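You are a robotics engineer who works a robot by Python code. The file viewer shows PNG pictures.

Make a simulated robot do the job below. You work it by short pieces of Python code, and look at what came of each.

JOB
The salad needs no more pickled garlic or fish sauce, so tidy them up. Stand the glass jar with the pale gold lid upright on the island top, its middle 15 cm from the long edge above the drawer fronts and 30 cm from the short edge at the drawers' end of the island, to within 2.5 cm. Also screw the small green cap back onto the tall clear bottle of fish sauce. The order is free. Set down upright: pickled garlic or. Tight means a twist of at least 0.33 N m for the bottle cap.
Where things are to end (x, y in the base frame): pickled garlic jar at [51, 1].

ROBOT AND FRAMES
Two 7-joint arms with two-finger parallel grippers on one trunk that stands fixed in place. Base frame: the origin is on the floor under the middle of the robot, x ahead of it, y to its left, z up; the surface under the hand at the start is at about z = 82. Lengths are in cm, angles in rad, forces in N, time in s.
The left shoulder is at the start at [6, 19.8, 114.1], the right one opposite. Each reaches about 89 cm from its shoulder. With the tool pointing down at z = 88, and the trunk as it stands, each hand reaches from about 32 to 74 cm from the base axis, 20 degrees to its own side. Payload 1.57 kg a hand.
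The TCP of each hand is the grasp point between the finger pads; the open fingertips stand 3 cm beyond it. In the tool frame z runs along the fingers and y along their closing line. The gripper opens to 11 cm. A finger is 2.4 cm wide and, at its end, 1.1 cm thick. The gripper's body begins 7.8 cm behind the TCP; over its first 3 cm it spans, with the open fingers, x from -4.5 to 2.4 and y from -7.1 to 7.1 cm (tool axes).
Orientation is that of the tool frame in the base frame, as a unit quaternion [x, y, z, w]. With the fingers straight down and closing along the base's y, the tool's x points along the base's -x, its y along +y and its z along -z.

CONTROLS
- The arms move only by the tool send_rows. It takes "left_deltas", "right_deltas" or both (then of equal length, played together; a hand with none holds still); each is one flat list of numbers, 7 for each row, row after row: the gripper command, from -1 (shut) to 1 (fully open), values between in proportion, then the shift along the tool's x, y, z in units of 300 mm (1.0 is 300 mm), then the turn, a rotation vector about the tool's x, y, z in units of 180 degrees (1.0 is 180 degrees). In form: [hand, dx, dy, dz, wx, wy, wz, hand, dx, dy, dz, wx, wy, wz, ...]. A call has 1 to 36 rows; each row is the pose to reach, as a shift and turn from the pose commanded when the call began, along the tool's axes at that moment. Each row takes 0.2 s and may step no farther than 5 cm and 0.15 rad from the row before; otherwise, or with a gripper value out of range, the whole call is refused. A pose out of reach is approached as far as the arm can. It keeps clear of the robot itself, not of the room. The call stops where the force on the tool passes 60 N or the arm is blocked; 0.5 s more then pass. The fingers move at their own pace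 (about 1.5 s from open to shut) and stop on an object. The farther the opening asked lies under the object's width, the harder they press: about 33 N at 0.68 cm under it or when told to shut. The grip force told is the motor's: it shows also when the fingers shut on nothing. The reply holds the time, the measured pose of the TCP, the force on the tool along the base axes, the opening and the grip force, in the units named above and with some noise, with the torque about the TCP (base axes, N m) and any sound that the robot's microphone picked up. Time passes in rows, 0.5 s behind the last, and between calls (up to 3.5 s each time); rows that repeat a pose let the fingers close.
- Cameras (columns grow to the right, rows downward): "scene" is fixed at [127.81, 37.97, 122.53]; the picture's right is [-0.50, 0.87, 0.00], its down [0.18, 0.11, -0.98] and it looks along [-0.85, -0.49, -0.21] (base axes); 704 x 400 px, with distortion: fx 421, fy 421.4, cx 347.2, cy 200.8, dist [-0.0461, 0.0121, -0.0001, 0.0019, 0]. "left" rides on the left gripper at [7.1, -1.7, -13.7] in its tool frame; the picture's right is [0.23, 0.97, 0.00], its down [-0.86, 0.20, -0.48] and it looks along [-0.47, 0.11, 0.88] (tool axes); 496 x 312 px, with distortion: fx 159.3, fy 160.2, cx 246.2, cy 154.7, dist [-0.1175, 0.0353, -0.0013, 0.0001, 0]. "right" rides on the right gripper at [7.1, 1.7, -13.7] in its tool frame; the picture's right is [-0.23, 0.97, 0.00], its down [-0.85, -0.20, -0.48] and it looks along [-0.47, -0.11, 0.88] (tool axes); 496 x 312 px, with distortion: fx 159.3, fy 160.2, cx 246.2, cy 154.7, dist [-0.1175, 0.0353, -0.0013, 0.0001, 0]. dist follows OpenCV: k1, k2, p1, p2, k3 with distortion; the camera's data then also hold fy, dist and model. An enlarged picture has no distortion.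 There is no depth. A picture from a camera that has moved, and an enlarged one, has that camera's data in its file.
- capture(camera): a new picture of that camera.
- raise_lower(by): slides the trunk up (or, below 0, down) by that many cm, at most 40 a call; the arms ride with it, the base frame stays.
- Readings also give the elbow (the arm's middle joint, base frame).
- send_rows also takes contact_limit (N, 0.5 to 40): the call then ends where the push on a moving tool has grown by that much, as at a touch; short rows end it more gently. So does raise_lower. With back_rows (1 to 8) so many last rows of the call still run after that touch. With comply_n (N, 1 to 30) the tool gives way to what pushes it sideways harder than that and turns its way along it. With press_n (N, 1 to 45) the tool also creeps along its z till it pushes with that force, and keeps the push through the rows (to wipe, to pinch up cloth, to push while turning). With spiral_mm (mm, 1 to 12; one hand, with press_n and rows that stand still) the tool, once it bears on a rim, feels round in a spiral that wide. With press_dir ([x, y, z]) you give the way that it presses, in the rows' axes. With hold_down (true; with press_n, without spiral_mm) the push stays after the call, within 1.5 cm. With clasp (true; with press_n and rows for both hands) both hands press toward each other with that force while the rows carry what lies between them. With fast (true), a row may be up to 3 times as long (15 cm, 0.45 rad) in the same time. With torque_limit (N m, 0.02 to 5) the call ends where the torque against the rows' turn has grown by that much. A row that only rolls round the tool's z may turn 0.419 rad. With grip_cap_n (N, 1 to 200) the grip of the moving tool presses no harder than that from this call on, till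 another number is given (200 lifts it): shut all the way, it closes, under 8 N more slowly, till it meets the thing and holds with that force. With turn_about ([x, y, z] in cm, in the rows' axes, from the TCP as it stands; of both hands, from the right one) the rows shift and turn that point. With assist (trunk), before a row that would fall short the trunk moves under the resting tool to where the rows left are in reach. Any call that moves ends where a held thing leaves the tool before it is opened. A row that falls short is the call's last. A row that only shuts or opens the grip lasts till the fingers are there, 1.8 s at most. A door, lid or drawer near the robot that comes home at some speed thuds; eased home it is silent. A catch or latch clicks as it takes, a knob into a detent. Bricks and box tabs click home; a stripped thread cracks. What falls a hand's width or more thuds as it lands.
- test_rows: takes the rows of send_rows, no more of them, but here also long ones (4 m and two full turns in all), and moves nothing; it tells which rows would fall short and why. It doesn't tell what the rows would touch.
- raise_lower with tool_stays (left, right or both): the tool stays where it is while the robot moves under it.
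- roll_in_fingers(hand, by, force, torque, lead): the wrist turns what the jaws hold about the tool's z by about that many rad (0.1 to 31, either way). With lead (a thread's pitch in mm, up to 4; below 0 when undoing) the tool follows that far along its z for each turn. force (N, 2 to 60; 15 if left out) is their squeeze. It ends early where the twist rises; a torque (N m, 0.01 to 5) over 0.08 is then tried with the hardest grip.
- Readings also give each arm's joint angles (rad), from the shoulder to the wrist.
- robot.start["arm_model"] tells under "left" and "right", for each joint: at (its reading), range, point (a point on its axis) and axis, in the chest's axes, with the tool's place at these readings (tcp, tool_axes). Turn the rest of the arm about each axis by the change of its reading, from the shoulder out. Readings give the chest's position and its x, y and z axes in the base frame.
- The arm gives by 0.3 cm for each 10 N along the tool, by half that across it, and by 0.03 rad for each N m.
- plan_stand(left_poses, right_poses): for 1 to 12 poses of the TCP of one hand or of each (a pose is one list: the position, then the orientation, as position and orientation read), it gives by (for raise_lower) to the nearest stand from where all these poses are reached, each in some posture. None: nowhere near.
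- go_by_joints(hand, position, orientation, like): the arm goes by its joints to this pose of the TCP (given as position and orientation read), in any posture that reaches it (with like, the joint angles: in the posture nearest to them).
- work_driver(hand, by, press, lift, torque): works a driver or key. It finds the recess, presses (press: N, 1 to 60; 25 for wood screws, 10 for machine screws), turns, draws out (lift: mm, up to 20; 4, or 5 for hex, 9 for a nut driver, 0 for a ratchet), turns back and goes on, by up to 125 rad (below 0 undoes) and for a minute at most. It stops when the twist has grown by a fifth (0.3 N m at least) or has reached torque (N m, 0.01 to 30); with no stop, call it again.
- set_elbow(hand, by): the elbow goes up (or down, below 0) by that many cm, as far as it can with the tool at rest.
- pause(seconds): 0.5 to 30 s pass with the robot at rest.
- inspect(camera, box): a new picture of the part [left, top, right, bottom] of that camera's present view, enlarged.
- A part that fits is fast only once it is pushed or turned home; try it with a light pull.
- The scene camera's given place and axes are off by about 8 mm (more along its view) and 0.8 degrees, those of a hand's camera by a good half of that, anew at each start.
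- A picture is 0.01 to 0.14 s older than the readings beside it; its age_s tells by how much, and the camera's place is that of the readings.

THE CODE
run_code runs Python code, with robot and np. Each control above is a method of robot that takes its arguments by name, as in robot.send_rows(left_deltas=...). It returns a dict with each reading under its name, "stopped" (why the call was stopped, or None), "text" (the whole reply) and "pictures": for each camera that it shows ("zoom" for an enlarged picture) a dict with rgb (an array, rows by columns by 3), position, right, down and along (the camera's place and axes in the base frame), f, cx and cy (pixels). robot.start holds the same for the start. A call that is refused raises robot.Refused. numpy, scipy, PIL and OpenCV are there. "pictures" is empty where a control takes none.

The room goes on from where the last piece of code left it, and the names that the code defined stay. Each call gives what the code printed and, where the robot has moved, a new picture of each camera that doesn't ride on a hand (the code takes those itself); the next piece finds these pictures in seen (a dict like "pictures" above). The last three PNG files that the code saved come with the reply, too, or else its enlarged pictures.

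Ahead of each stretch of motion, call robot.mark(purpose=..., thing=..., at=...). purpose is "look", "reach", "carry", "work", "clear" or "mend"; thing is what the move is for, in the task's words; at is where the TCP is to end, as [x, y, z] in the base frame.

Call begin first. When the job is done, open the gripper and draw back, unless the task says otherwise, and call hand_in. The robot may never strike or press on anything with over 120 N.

Request:
begin()

```text
The code runs in /workdir/runs/start0.
clock: 0.0
left_position: [38.95, 3.68, 118.28]
left_orientation: [0.0, 1.0, -0.001, 0.001]
left_force: [1.0, -0.4, 0.1]
left_moment: [-0.01, 0.01, -0.01]
left_grip_width: 11.0
left_finger_force: 0.0
left_joint angles: [-1.152, 0.188, -0.564, 1.77, -0.192, 1.41, 0.637]
left_elbow: [11.33, 23.31, 144.58]
right_position: [38.57, -25.34, 118.31]
right_orientation: [0.0, 1.0, 0.0, -0.001]
right_force: [0.2, -0.4, -0.1]
right_moment: [0.0, 0.0, 0.01]
right_grip_width: 11.0
right_finger_force: 0.1
right_joint angles: [1.164, -0.363, 1.047, 1.888, -0.035, 1.391, -0.133]
right_elbow: [5.06, -20.67, 145.08]
trunk travel left (down, up): [-58.9, 0.1]
chest position: [0.16, 0.03, 114.02]
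chest axes: [[1.0, 0.0, -0.0009], [0.0, 1.0, 0.0003], [0.0009, -0.0003, 1.0]]
at 0 s; pictures: scene
```

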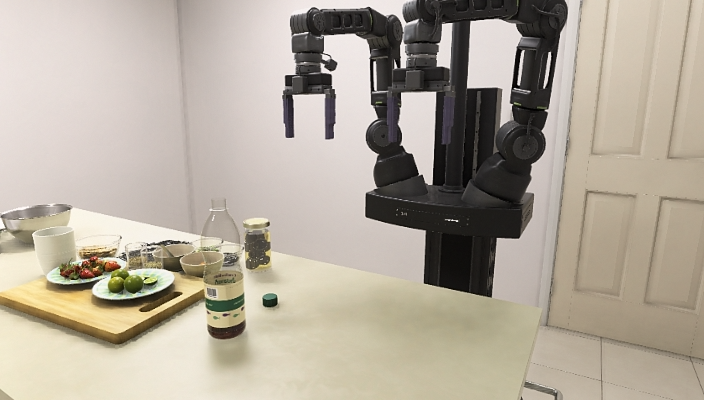

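```python
from PIL import Image
import cv2
def save(p,name,scale=1):
    im=Image.fromarray(np.asarray(p['rgb']).astype(np.uint8))
    if scale!=1: im=im.resize((int(im.width*scale),int(im.height*scale)),Image.LANCZOS)
    im.save(name)
print(robot.start.keys())
print(robot.start['arm_model'])
L0=robot.capture(camera='left')['pictures']['left']
R0=robot.capture(camera='right')['pictures']['right']
S0=robot.capture(camera='scene')['pictures']['scene']
for p in (L0,R0,S0): print({k:v for k,v in p.items() if k!='rgb'})
save(L0,'L0.png',2.5);save(R0,'R0.png',2.5);save(S0,'S0.png',2)
```

```text
dict_keys(['stopped', 'text', 'clock', 'left_position', 'left_orientation', 'left_force', 'left_moment', 'left_grip_width', 'left_finger_force', 'left_joint angles', 'left_elbow', 'right_position', 'right_orientation', 'right_force', 'right_moment', 'right_grip_width', 'right_finger_force', 'right_joint angles', 'right_elbow', 'trunk travel left (down, up)', 'chest position', 'chest axes', 'pictures', 'arm_model'])
{'left': {'at': [-1.15227, 0.18902, -0.56409, 1.76976, -0.19216, 1.40988, 0.63635], 'range': [[-2.25147, 2.25147], [-1.46608, 2.05949], [-2.56563, 2.56563], [0.03491, 2.56563], [-2.86234, 2.86234], [-1.41372, 1.41372], [-3.00197, 3.00197]], 'point': [[5.91, 14.38, -15.03], [5.89, 19.88, 0.02], [6.59, 21.5, 9.09], [11.2, 23.26, 30.39], [20.57, 17.19, 32.2], [38.67, 3.84, 28.61], [38.69, 3.83, 21.61]], 'axis': [[-0.0009, 0.3432, 0.9393], [0.9139, 0.3817, -0.1386], [-0.0755, -0.1757, -0.9816], [0.5589, 0.8077, -0.1876], [-0.7946, 0.5864, 0.1575], [0.5939, 0.8045, 0.001], [-0.0028, 0.0008, 1.0]], 'slides': [False, False, False, False, False, False, False], 'tcp': [38.74, 3.82, 4.31], 'tool_axes': [[-1.0, -0.0004, -0.0028], [-0.0004, 1.0, -0.0008], [0.0028, -0.0008, -1.0]]}, 'right':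 {'at': [1.16344, -0.3625, 1.04702, 1.88792, -0.03508, 1.3912, -0.13299], 'range': [[-2.25147, 2.25147], [-1.46608, 2.05949], [-2.56563, 2.56563], [0.03491, 2.56563], [-2.86234, 2.86234], [-1.41372, 1.41372], [-3.00197, 3.00197]], 'point': [[5.91, -14.32, -15.02], [5.89, -19.81, 0.04], [4.59, -19.94, 9.18], [5.08, -20.77, 31.02], [16.15, -22.37, 32.66], [38.37, -25.34, 28.62], [38.38, -25.34, 21.62]], 'axis': [[0.0009, 0.3426, -0.9395], [0.9181, 0.3721, 0.1366], [-0.1414, -0.0145, 0.9899], [0.1385, 0.9898, 0.0343], [0.9754, -0.1304, -0.1777], [0.1324, 0.9912, -0.0002], [0.001, -0.0003, -1.0]], 'slides': [False, False, False, False, False, False, False], 'tcp': [38.39, -25.35, 4.32], 'tool_axes': [[-1.0, -0.0001, -0.001], [-0.0001, 1.0, -0.0003], [0.001, -0.0003, -1.0]]}}
{'position': array([ 31.84,   2.06, 131.96]), 'right': array([-2.288e-01,  9.735e-01, -2.000e-04]), 'down': array([0.8548, 0.201 , 0.4784]), 'along': array([ 0.4658,  0.1093, -0.8781]), 'f': 159.3, 'cx': 246.2, 'cy': 154.7, 'fy': 160.2, 'dist': array([-1.175e-01,  3.530e-02, -1.300e-03,  1.000e-04,  0.000e+00]), 'model': 'radial', 'age_s': 0.046}
{'position': array([ 31.51, -23.96, 131.94]), 'right': array([2.277e-01, 9.738e-01, 3.000e-04]), 'down': array([ 0.8553, -0.2002,  0.4779]), 'along': array([ 0.4654, -0.1086, -0.8784]), 'f': 159.3, 'cx': 246.2, 'cy': 154.7, 'fy': 160.2, 'dist': array([-1.175e-01,  3.530e-02, -1.300e-03,  1.000e-04,  0.000e+00]), 'model': 'radial', 'age_s': 0.024}
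{'position': array([127.81,  37.97, 122.53]), 'right': array([-0.4999,  0.8661,  0.    ]), 'down': array([ 0.1846,  0.1066, -0.977 ]), 'along': array([-0.8462, -0.4884, -0.2132]), 'f': 421.0, 'cx': 347.2, 'cy': 200.8, 'fy': 421.4, 'dist': array([-0.0461,  0.0121, -0.0001,  0.0019,  0.    ]), 'model': 'radial', 'age_s': 0.075}
at 0 s; pictures: L0.png, R0.png, S0.png
```

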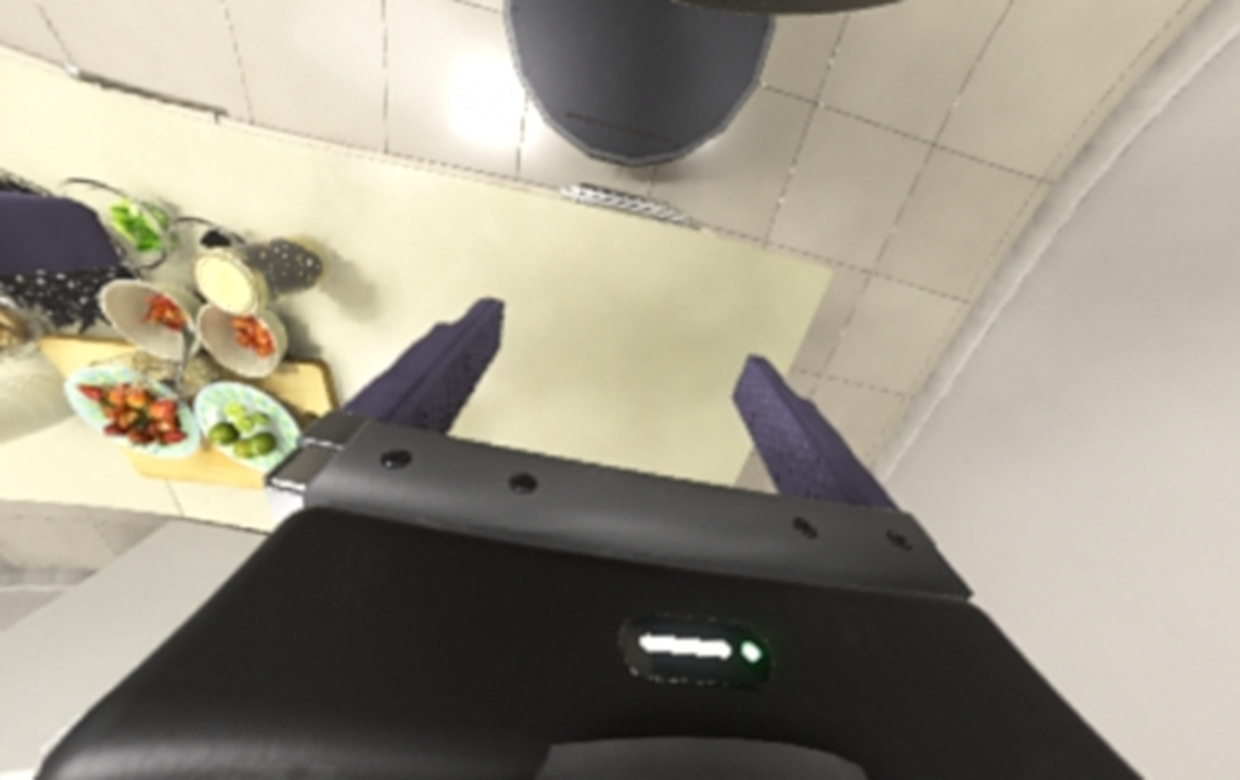

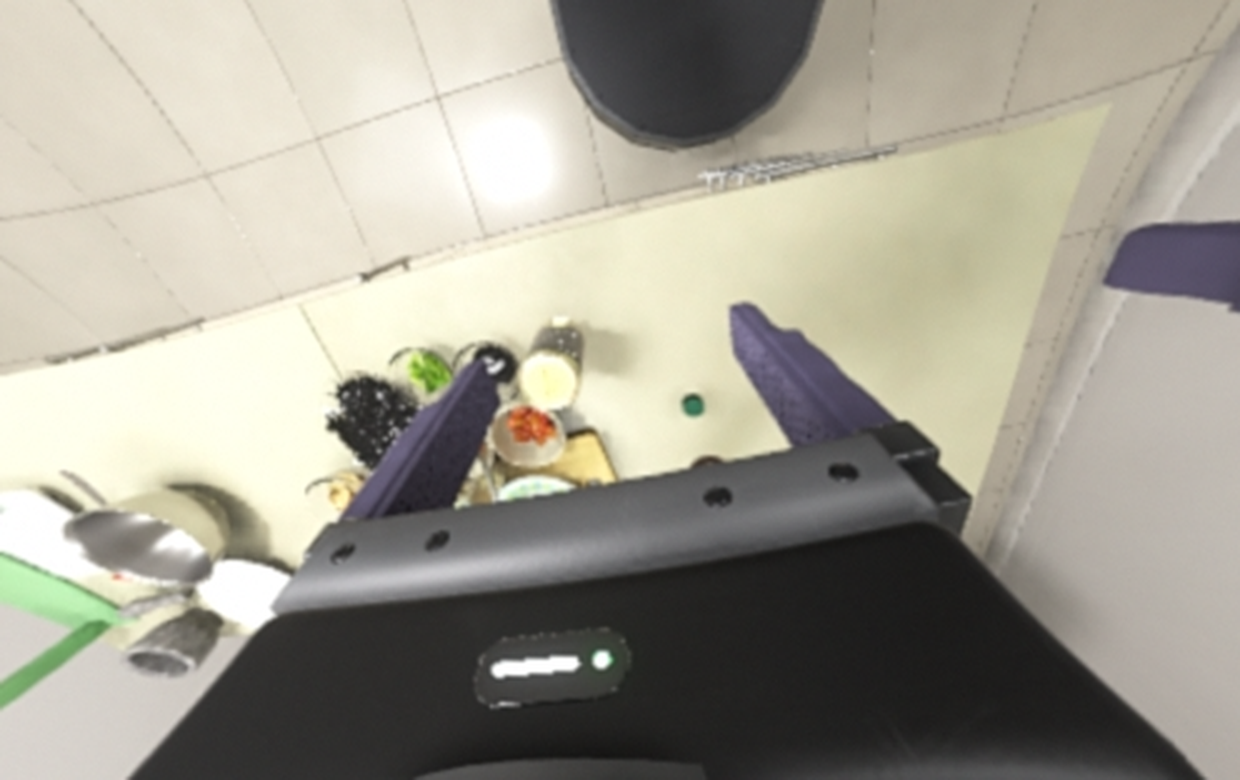

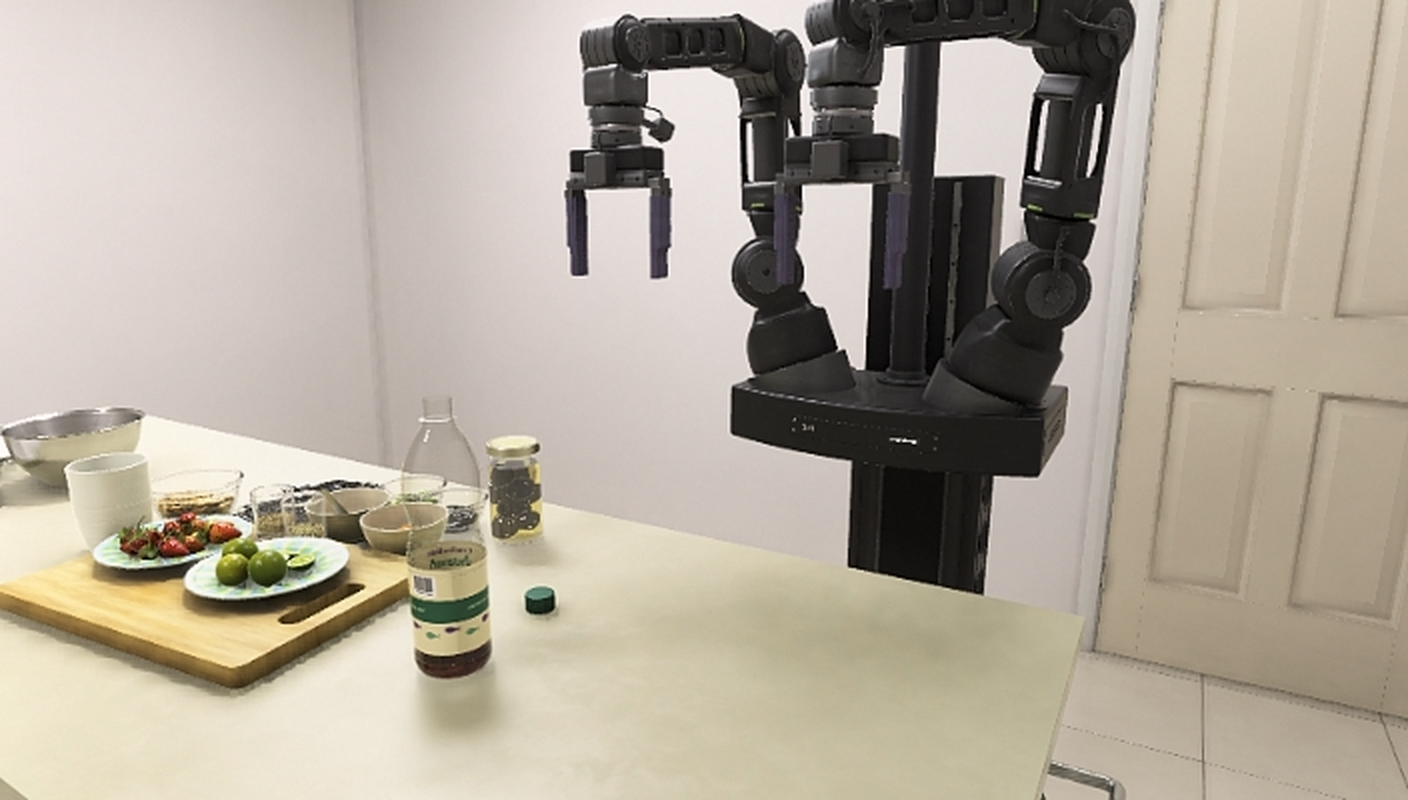

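```python
Z1=robot.inspect(camera='scene',box=[170,185,310,350])['pictures']['zoom']
Z2=robot.inspect(camera='scene',box=[190,190,280,280])['pictures']['zoom']
Z3=robot.inspect(camera='scene',box=[195,270,290,345])['pictures']['zoom']
for p in (Z1,Z2,Z3): print(p['rgb'].shape,{k:v for k,v in p.items() if k!='rgb'})
save(Z1,'Z1.png');save(Z2,'Z2.png');save(Z3,'Z3.png')
```

```text
(397, 704, 3) {'position': array([127.81,  37.97, 122.53]), 'right': array([-0.4999,  0.8661,  0.    ]), 'down': array([ 0.1846,  0.1066, -0.977 ]), 'along': array([-0.8462, -0.4884, -0.2132]), 'f': 998.8, 'cx': 609.7, 'cy': 37.7, 'age_s': 0.075}
(397, 704, 3) {'position': array([127.81,  37.97, 122.53]), 'right': array([-0.4999,  0.8661,  0.    ]), 'down': array([ 0.1846,  0.1066, -0.977 ]), 'along': array([-0.8462, -0.4884, -0.2132]), 'f': 1841.8, 'cx': 846.7, 'cy': 47.4, 'age_s': 0.075}
(397, 704, 3) {'position': array([127.81,  37.97, 122.53]), 'right': array([-0.4999,  0.8661,  0.    ]), 'down': array([ 0.1846,  0.1066, -0.977 ]), 'along': array([-0.8462, -0.4884, -0.2132]), 'f': 2182.2, 'cx': 900.4, 'cy': -359.4, 'age_s': 0.075}
at 0 s; pictures: Z1.png, Z2.png, Z3.png
```

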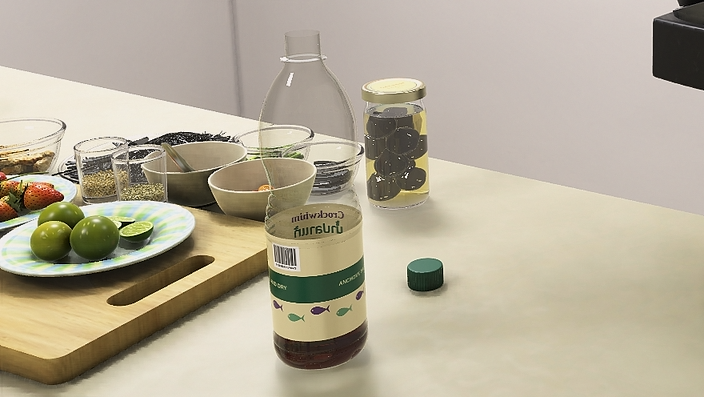

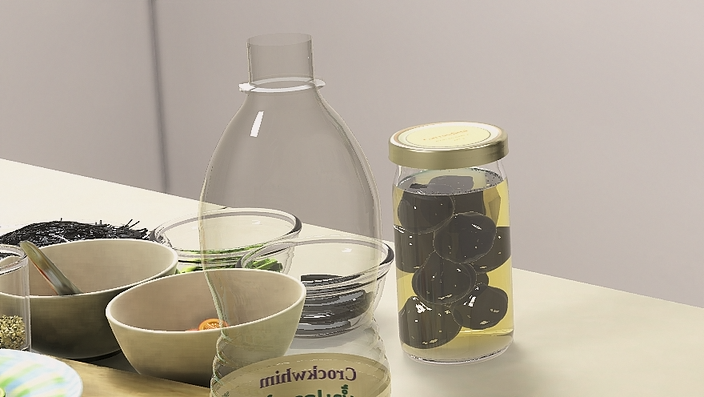

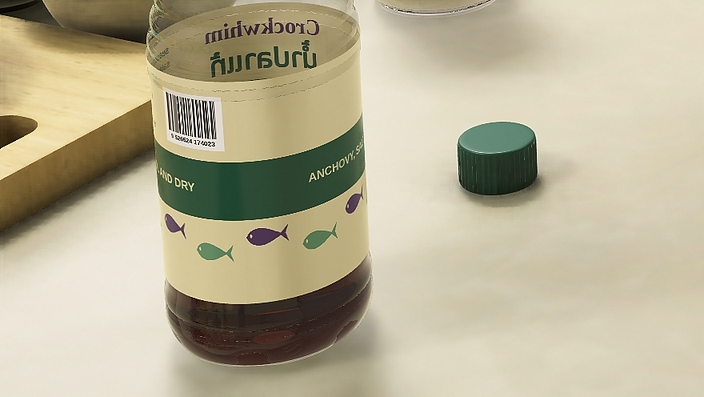

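```python
def ray(p,u,v):
    if 'dist' in p and p.get('dist') is not None:
        K=np.array([[p['f'],0,p['cx']],[0,p.get('fy',p['f']),p['cy']],[0,0,1]])
        xy=cv2.undistortPointsIter(np.array([[[u,v]]],float),K,np.array(p['dist'],float),None,None,(3,100,1e-9))[0,0]
    else: xy=[(u-p['cx'])/p['f'],(v-p['cy'])/p['f']]
    d=xy[0]*np.array(p['right'])+xy[1]*np.array(p['down'])+np.array(p['along'])
    return np.array(p['position'],float),d/np.linalg.norm(d)
def onz(p,u,v,z):
    o,d=ray(p,u,v); return o+d*(z-o[2])/d[2]
def tri(*rs):
    A=np.zeros((3,3));b=np.zeros(3)
    for o,d in rs:
        M=np.eye(3)-np.outer(d,d);A+=M;b+=M@o
    x=np.linalg.solve(A,b)
    return x,[round(float(np.linalg.norm(np.cross(x-o,d))),2) for o,d in rs]
def proj(p,X):
    X=np.atleast_2d(X)-np.array(p['position'])
    c=np.stack([X@p['right'],X@p['down'],X@p['along']],1)
    if 'dist' in p and p.get('dist') is not None:
        K=np.array([[p['f'],0,p['cx']],[0,p.get('fy',p['f']),p['cy']],[0,0,1]])
        return cv2.projectPoints(c,np.zeros(3),np.zeros(3),K,np.array(p['dist'],float))[0][:,0]
    return np.stack([p['cx']+p['f']*c[:,0]/c[:,2],p['cy']+p['f']*c[:,1]/c[:,2]],1)
np.set_printoptions(precision=2,suppress=True)
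ZR=robot.inspect(camera='right',box=[190,110,310,195])['pictures']['zoom']
ZL=robot.inspect(camera='left',box=[55,75,150,150])['pictures']['zoom']
ZR2=robot.inspect(camera='right',box=[380,15,470,80])['pictures']['zoom']
save(ZR,'ZR.png',2);save(ZL,'ZL.png',2);save(ZR2,'ZR2.png',2)
for p in (ZR,ZL,ZR2): print(p['rgb'].shape,{k:v for k,v in p.items() if k!='rgb'})
```

```text
(312, 496, 3) {'position': array([ 31.51, -23.96, 131.94]), 'right': array([0.23, 0.97, 0.  ]), 'down': array([ 0.86, -0.2 ,  0.48]), 'along': array([ 0.47, -0.11, -0.88]), 'f': 571.4, 'cx': 233.4, 'cy': 163.5, 'age_s': 0.024}
(312, 496, 3) {'position': array([ 31.84,   2.06, 131.96]), 'right': array([-0.23,  0.97, -0.  ]), 'down': array([0.85, 0.2 , 0.48]), 'along': array([ 0.47,  0.11, -0.88]), 'f': 603.5, 'cx': 839.5, 'cy': 329.5, 'age_s': 0.046}
(312, 496, 3) {'position': array([ 31.51, -23.96, 131.94]), 'right': array([0.23, 0.97, 0.  ]), 'down': array([ 0.86, -0.2 ,  0.48]), 'along': array([ 0.47, -0.11, -0.88]), 'f': 672.7, 'cx': -569.1, 'cy': 646.5, 'age_s': 0.024}
at 0 s; pictures: ZR.png, ZL.png, ZR2.png
```

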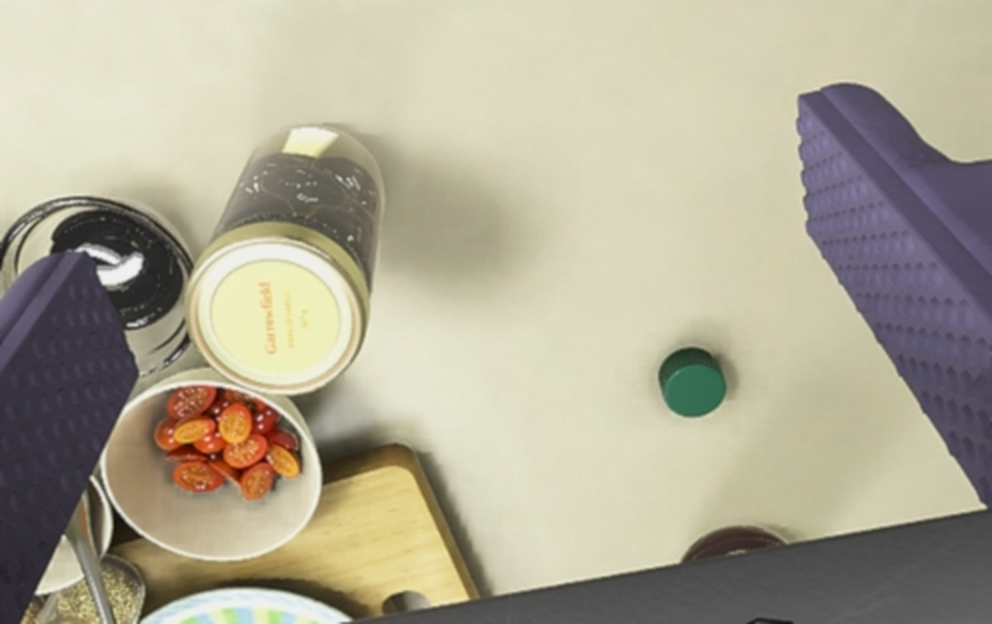

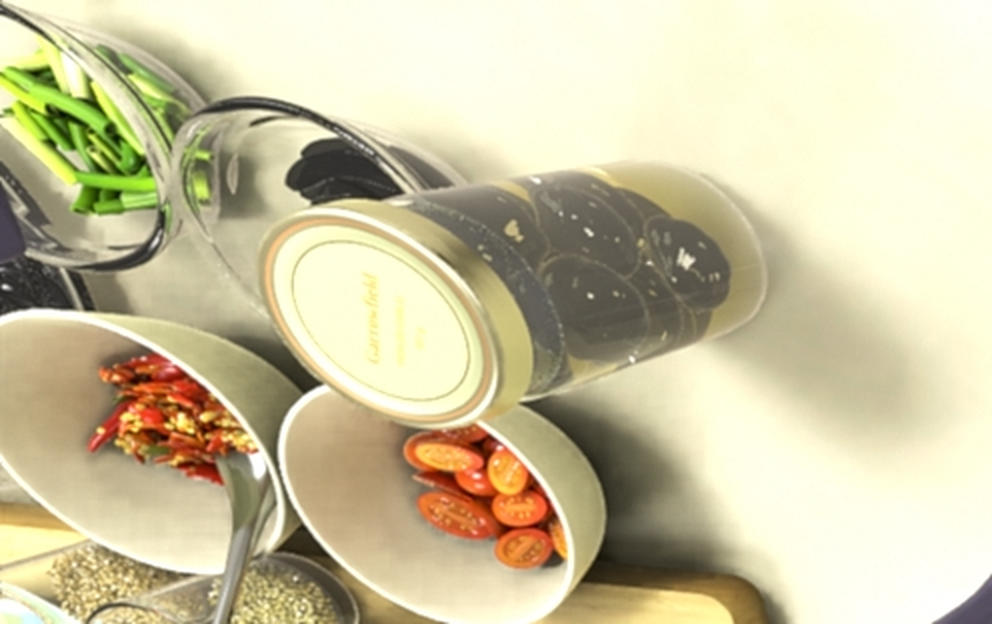

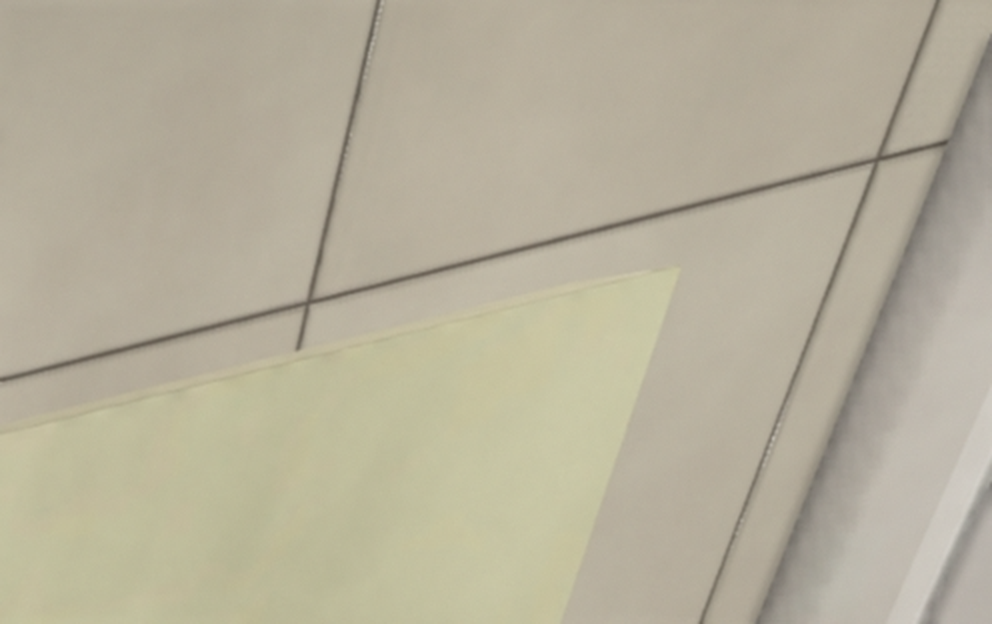

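```python
def r2(p,U,V,s=2): return ray(p,(U+.5)/s-.5,(V+.5)/s-.5)
print('jar lid',tri(r2(ZR,275,317),r2(ZL,378,320),ray(Z2,447,135.5)))
print('jar lid LR',tri(r2(ZR,275,317),r2(ZL,378,320)))
print('cap',tri(r2(ZR,694,389),ray(Z3,496.5,137)))
print('corner',tri(r2(ZR2,680,267),r2(L0,833,268,2.5),r2(S0,1085,617)))
print('corner LR',tri(r2(ZR2,680,267),r2(L0,833,268,2.5)))
for z in (81.5,82,82.5):
    print(z,'cap base',onz(Z3,498,178,z),'bottle base',onz(Z3,270,323,z),'jar base',onz(Z2,457,345,z))
    print(' edges',[onz(S0,u/2,v/2,z) for u,v in [(1085,617),(1033,800),(850,567),(550,504),(145,414)]])
    print(' edges R',[onz(R0,u/2.5,v/2.5,z) for u,v in [(1113,103),(1050,280),(980,550),(640,212),(300,306)]])
    print(' edges L',[onz(L0,u/2.5,v/2.5,z) for u,v in [(833,268),(735,484),(520,191),(250,128)]])
```

```text
jar lid (array([ 49.15, -34.97,  94.51]), [0.44, 0.21, 0.39])
jar lid LR (array([ 49.72, -35.71,  93.6 ]), [0.0, 0.0])
cap (array([ 63.16, -19.35,  82.95]), [0.47, 0.47])
corner (array([35.83, 32.48, 80.67]), [0.7, 0.62, 0.64])
corner LR (array([35.88, 31.83, 80.97]), [0.57, 0.57])
81.5 cap base [ 63.75 -18.25  81.5 ] bottle base [ 76.87 -17.82  81.5 ] jar base [ 49.24 -34.39  81.5 ]
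 edges [array([36.81, 33.1 , 81.5 ]), array([69.98, 32.9 , 81.5 ]), array([36.49,  6.9 , 81.5 ]), array([ 36.7 , -39.14,  81.5 ]), array([  36.02, -153.68,   81.5 ])]
 edges R [array([36.39, 31.25, 81.5 ]), array([55.78, 31.81, 81.5 ]), array([113.71,  35.58,  81.5 ]), array([ 36.07, -22.03,  81.5 ]), array([ 35.99, -69.91,  81.5 ])]
 edges L [array([35.34, 31.68, 81.5 ]), array([72.18, 32.38, 81.5 ]), array([35.95, -8.46, 81.5 ]), array([ 35.54, -40.25,  81.5 ])]
82 cap base [ 64.53 -17.57  82.  ] bottle base [ 77.49 -17.14  82.  ] jar base [ 50.19 -33.51  82.  ]
 edges [array([37.92, 33.15, 82.  ]), array([70.69, 32.96, 82.  ]), array([37.6 ,  7.27, 82.  ]), array([ 37.82, -38.21,  82.  ]), array([  37.13, -151.34,   82.  ])]
 edges R [array([36.34, 30.71, 82.  ]), array([55.54, 31.25, 82.  ]), array([112.9 ,  34.99,  82.  ]), array([ 36.03, -22.05,  82.  ]), array([ 35.95, -69.46,  82.  ])]
 edges L [array([35.31, 31.39, 82.  ]), array([71.78, 32.07, 82.  ]), array([35.91, -8.36, 82.  ]), array([ 35.5 , -39.83,  82.  ])]
82.5 cap base [ 65.31 -16.88  82.5 ] bottle base [ 78.11 -16.46  82.5 ] jar base [ 51.15 -32.63  82.5 ]
 edges [array([39.03, 33.21, 82.5 ]), array([71.39, 33.02, 82.5 ]), array([38.71,  7.65, 82.5 ]), array([ 38.93, -37.27,  82.5 ]), array([  38.25, -149.  ,   82.5 ])]
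 edges R [array([36.3 , 30.16, 82.5 ]), array([55.3, 30.7, 82.5]), array([112.08,  34.4 ,  82.5 ]), array([ 35.98, -22.07,  82.5 ]), array([ 35.9, -69. ,  82.5])]
 edges L [array([35.27, 31.09, 82.5 ]), array([71.38, 31.77, 82.5 ]), array([35.87, -8.25, 82.5 ]), array([ 35.46, -39.41,  82.5 ])]
at 0 s; pictures: none, as the robot has not moved
```

```python
ZF1=robot.inspect(camera='scene',box=[260,85,360,150])['pictures']['zoom']
ZF2=robot.inspect(camera='scene',box=[370,88,470,153])['pictures']['zoom']
from scipy.spatial.transform import Rotation as Rot
def pose(r,h): return np.array(r[h+'_position'],float),Rot.from_quat(r[h+'_orientation']).as_matrix()
def draw(p,pts,name,s=2,lines=None):
    im=np.asarray(p['rgb']).astype(np.uint8)
    im=cv2.resize(im,None,fx=s,fy=s,interpolation=cv2.INTER_CUBIC)
    if pts is not None and len(pts):
        for u,v in proj(p,np.array(pts)):
            if abs(u)<1e4 and abs(v)<1e4: cv2.circle(im,(int(round((u+.5)*s-.5)),int(round((v+.5)*s-.5))),1,(255,0,0),-1)
    Image.fromarray(im).save(name)
for h,Z,n in (('right',ZF1,'ZF1.png'),('left',ZF2,'ZF2.png')):
    P,R=pose(robot.start,h)
    pts=[P+R@np.array([x,y,3]) for x in (-1.2,0,1.2) for y in (-6.6,-5.5,5.5,6.6)]
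    draw(Z,pts,n)
```

```text
at 0 s; pictures: ZF1.png, ZF2.png
```

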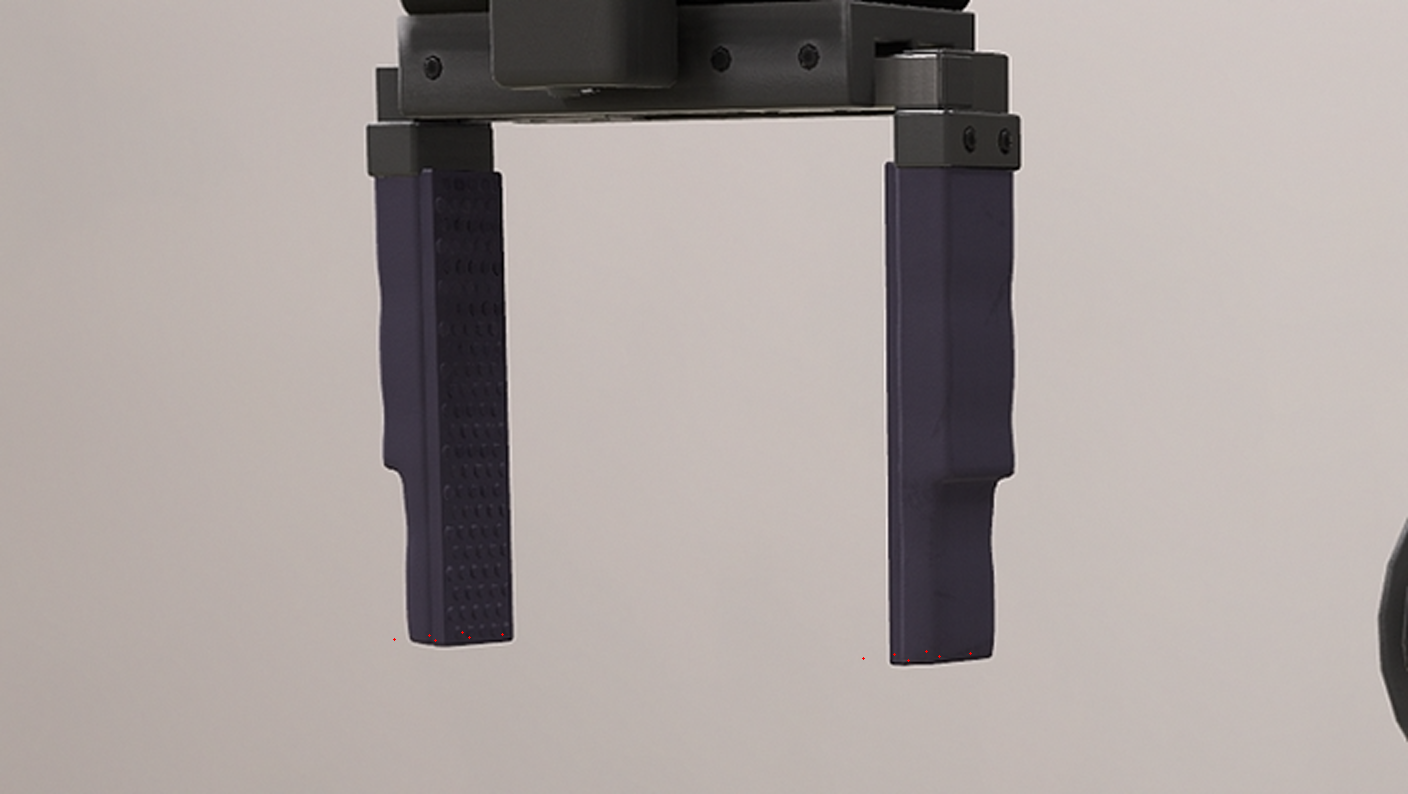

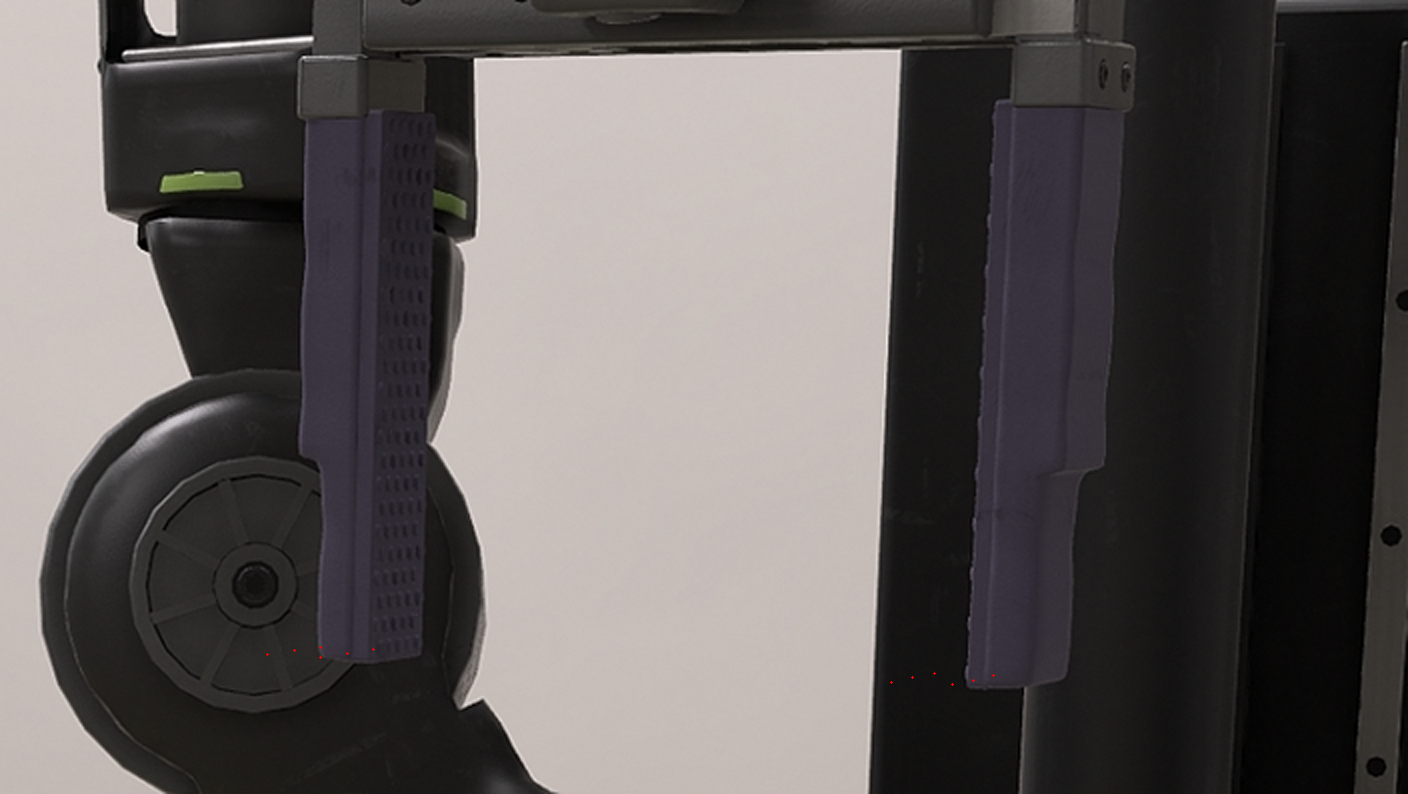

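```python
ZRF=robot.inspect(camera='right',box=[170,100,330,185])['pictures']['zoom']
ZLF=robot.inspect(camera='left',box=[165,100,325,185])['pictures']['zoom']
for h,Z,n in (('right',ZRF,'ZRF.png'),('left',ZLF,'ZLF.png')):
    P,R=pose(robot.start,h)
    pts=[P+R@np.array([x,y,3]) for x in (-1.2,1.2) for y in (-6.6,-5.5,5.5,6.6)]
    print(h,(proj(Z,np.array(pts))+.5)*3-.5)
    draw(Z,pts,n,3)
```

```text
right [[ 273.64  633.34]
 [ 350.25  617.36]
 [1172.24  445.9 ]
 [1260.48  427.49]
 [ 204.22  476.39]
 [ 285.12  458.38]
 [1157.09  264.28]
 [1251.12  243.35]]
left [[ 222.32  433.63]
 [ 310.04  451.91]
 [1126.22  622.01]
 [1202.2   637.84]
 [ 233.31  250.71]
 [ 326.71  271.51]
 [1191.74  464.14]
 [1271.9   481.98]]
at 0 s; pictures: ZRF.png, ZLF.png
```

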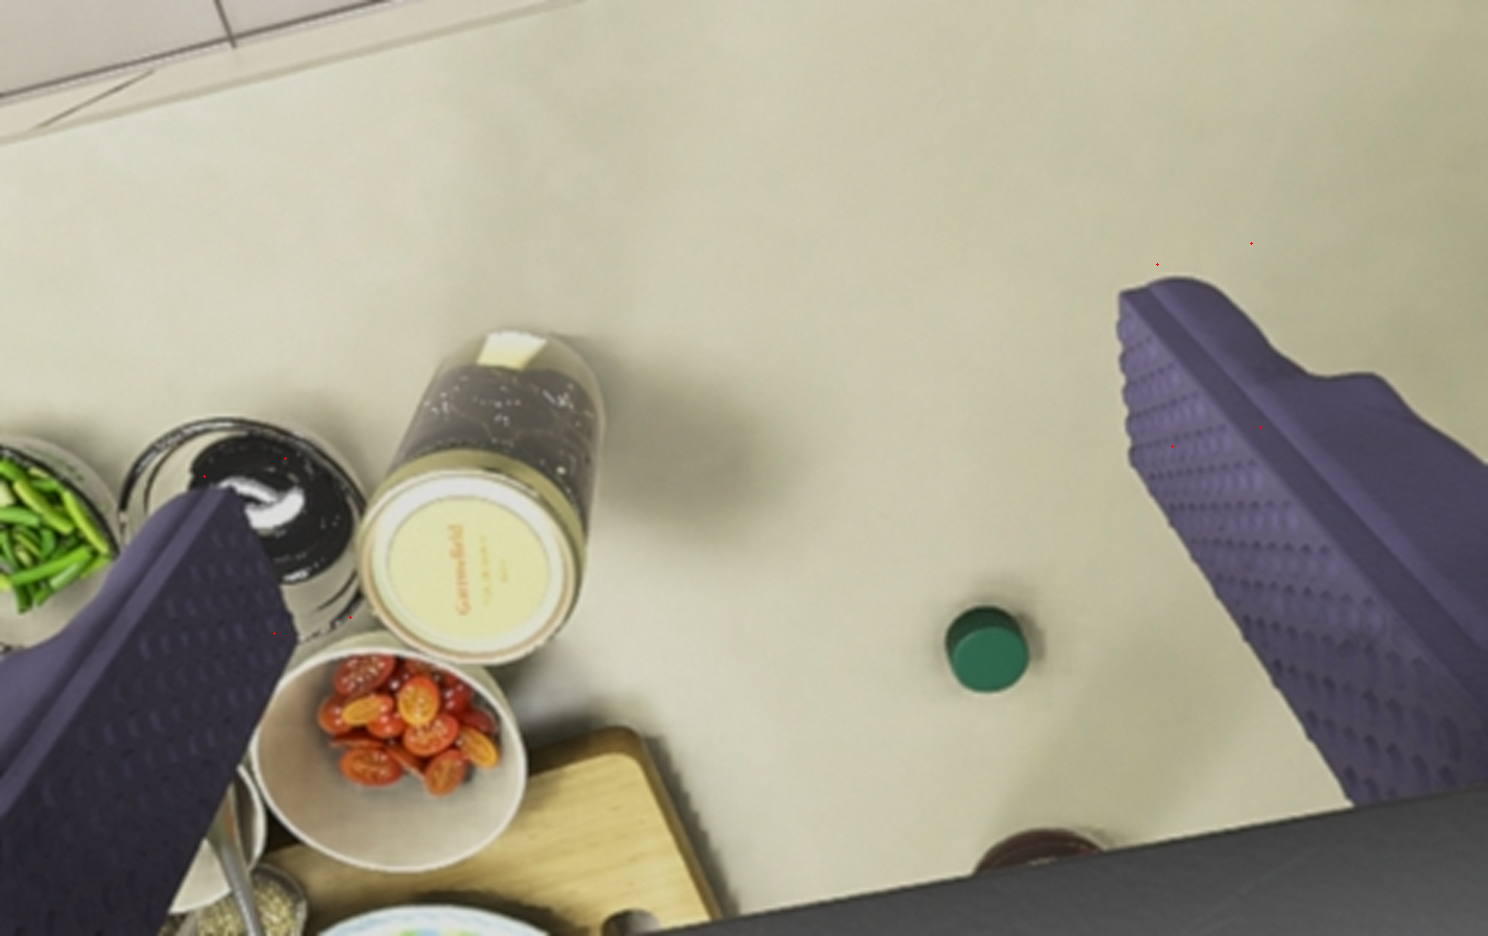

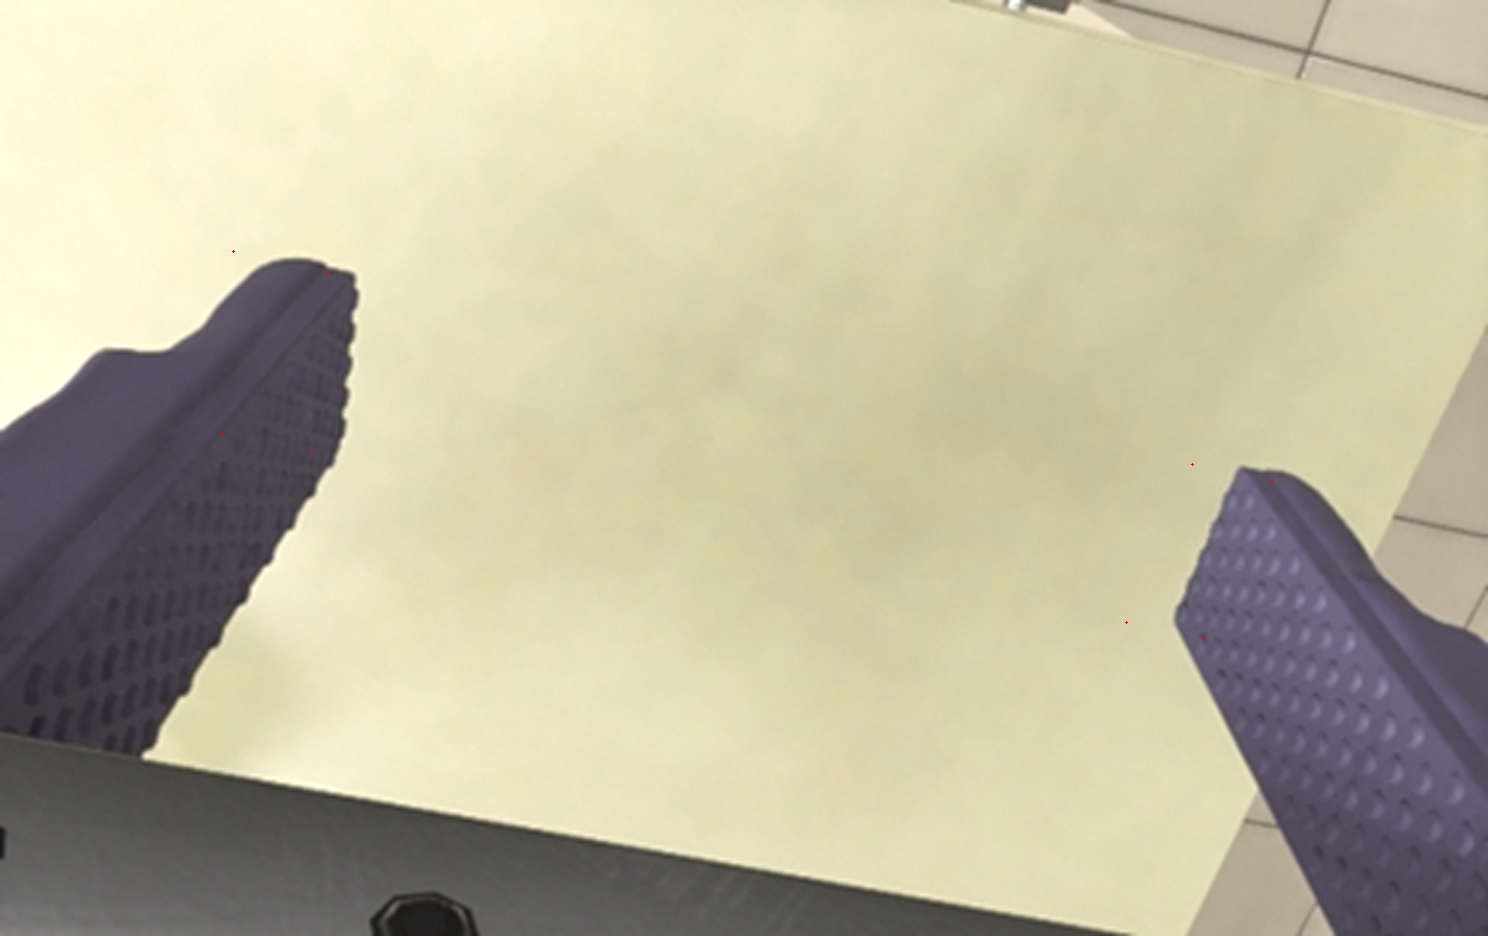

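```python
ZL2=robot.inspect(camera='left',box=[290,30,430,130])['pictures']['zoom']
ZR3=robot.inspect(camera='right',box=[330,0,480,90])['pictures']['zoom']
ZS4=robot.inspect(camera='scene',box=[490,280,704,400])['pictures']['zoom']
save(ZL2,'ZL2.png',3);save(ZR3,'ZR3.png',3);save(ZS4,'ZS4.png',2)
print([onz(L0,u/2.5,v/2.5,0) for u,v in [(820,103),(935,145),(1048,183),(868,272),(765,243)]])
print([onz(R0,u/2.5,v/2.5,0) for u,v in [(437,97),(318,138),(205,175),(90,203)]],onz(ZR2,155,150,0),onz(ZR2,439,80,0))
print([onz(S0,u/2,v/2,0) for u,v in [(1203,678),(1203,762),(1380,715)]])
```

```text
[array([-1.53, 54.65,  0.  ]), array([-1.34, 94.14,  0.  ]), array([ -1.28, 136.26,   0.  ]), array([38.94, 92.37,  0.  ]), array([39.52, 53.55,  0.  ])]
[array([ -1.22, -68.6 ,   0.  ]), array([  -1.47, -108.32,    0.  ]), array([  -1.88, -149.72,    0.  ]), array([  -2.36, -190.53,    0.  ])] [40.  92.6  0. ] [ 40.41 132.6    0.  ]
[array([-120.15,   55.86,    0.  ]), array([-77.79,  55.41,   0.  ]), array([-121.37,   95.58,    0.  ])]
at 0 s; pictures: ZL2.png, ZR3.png, ZS4.png
```

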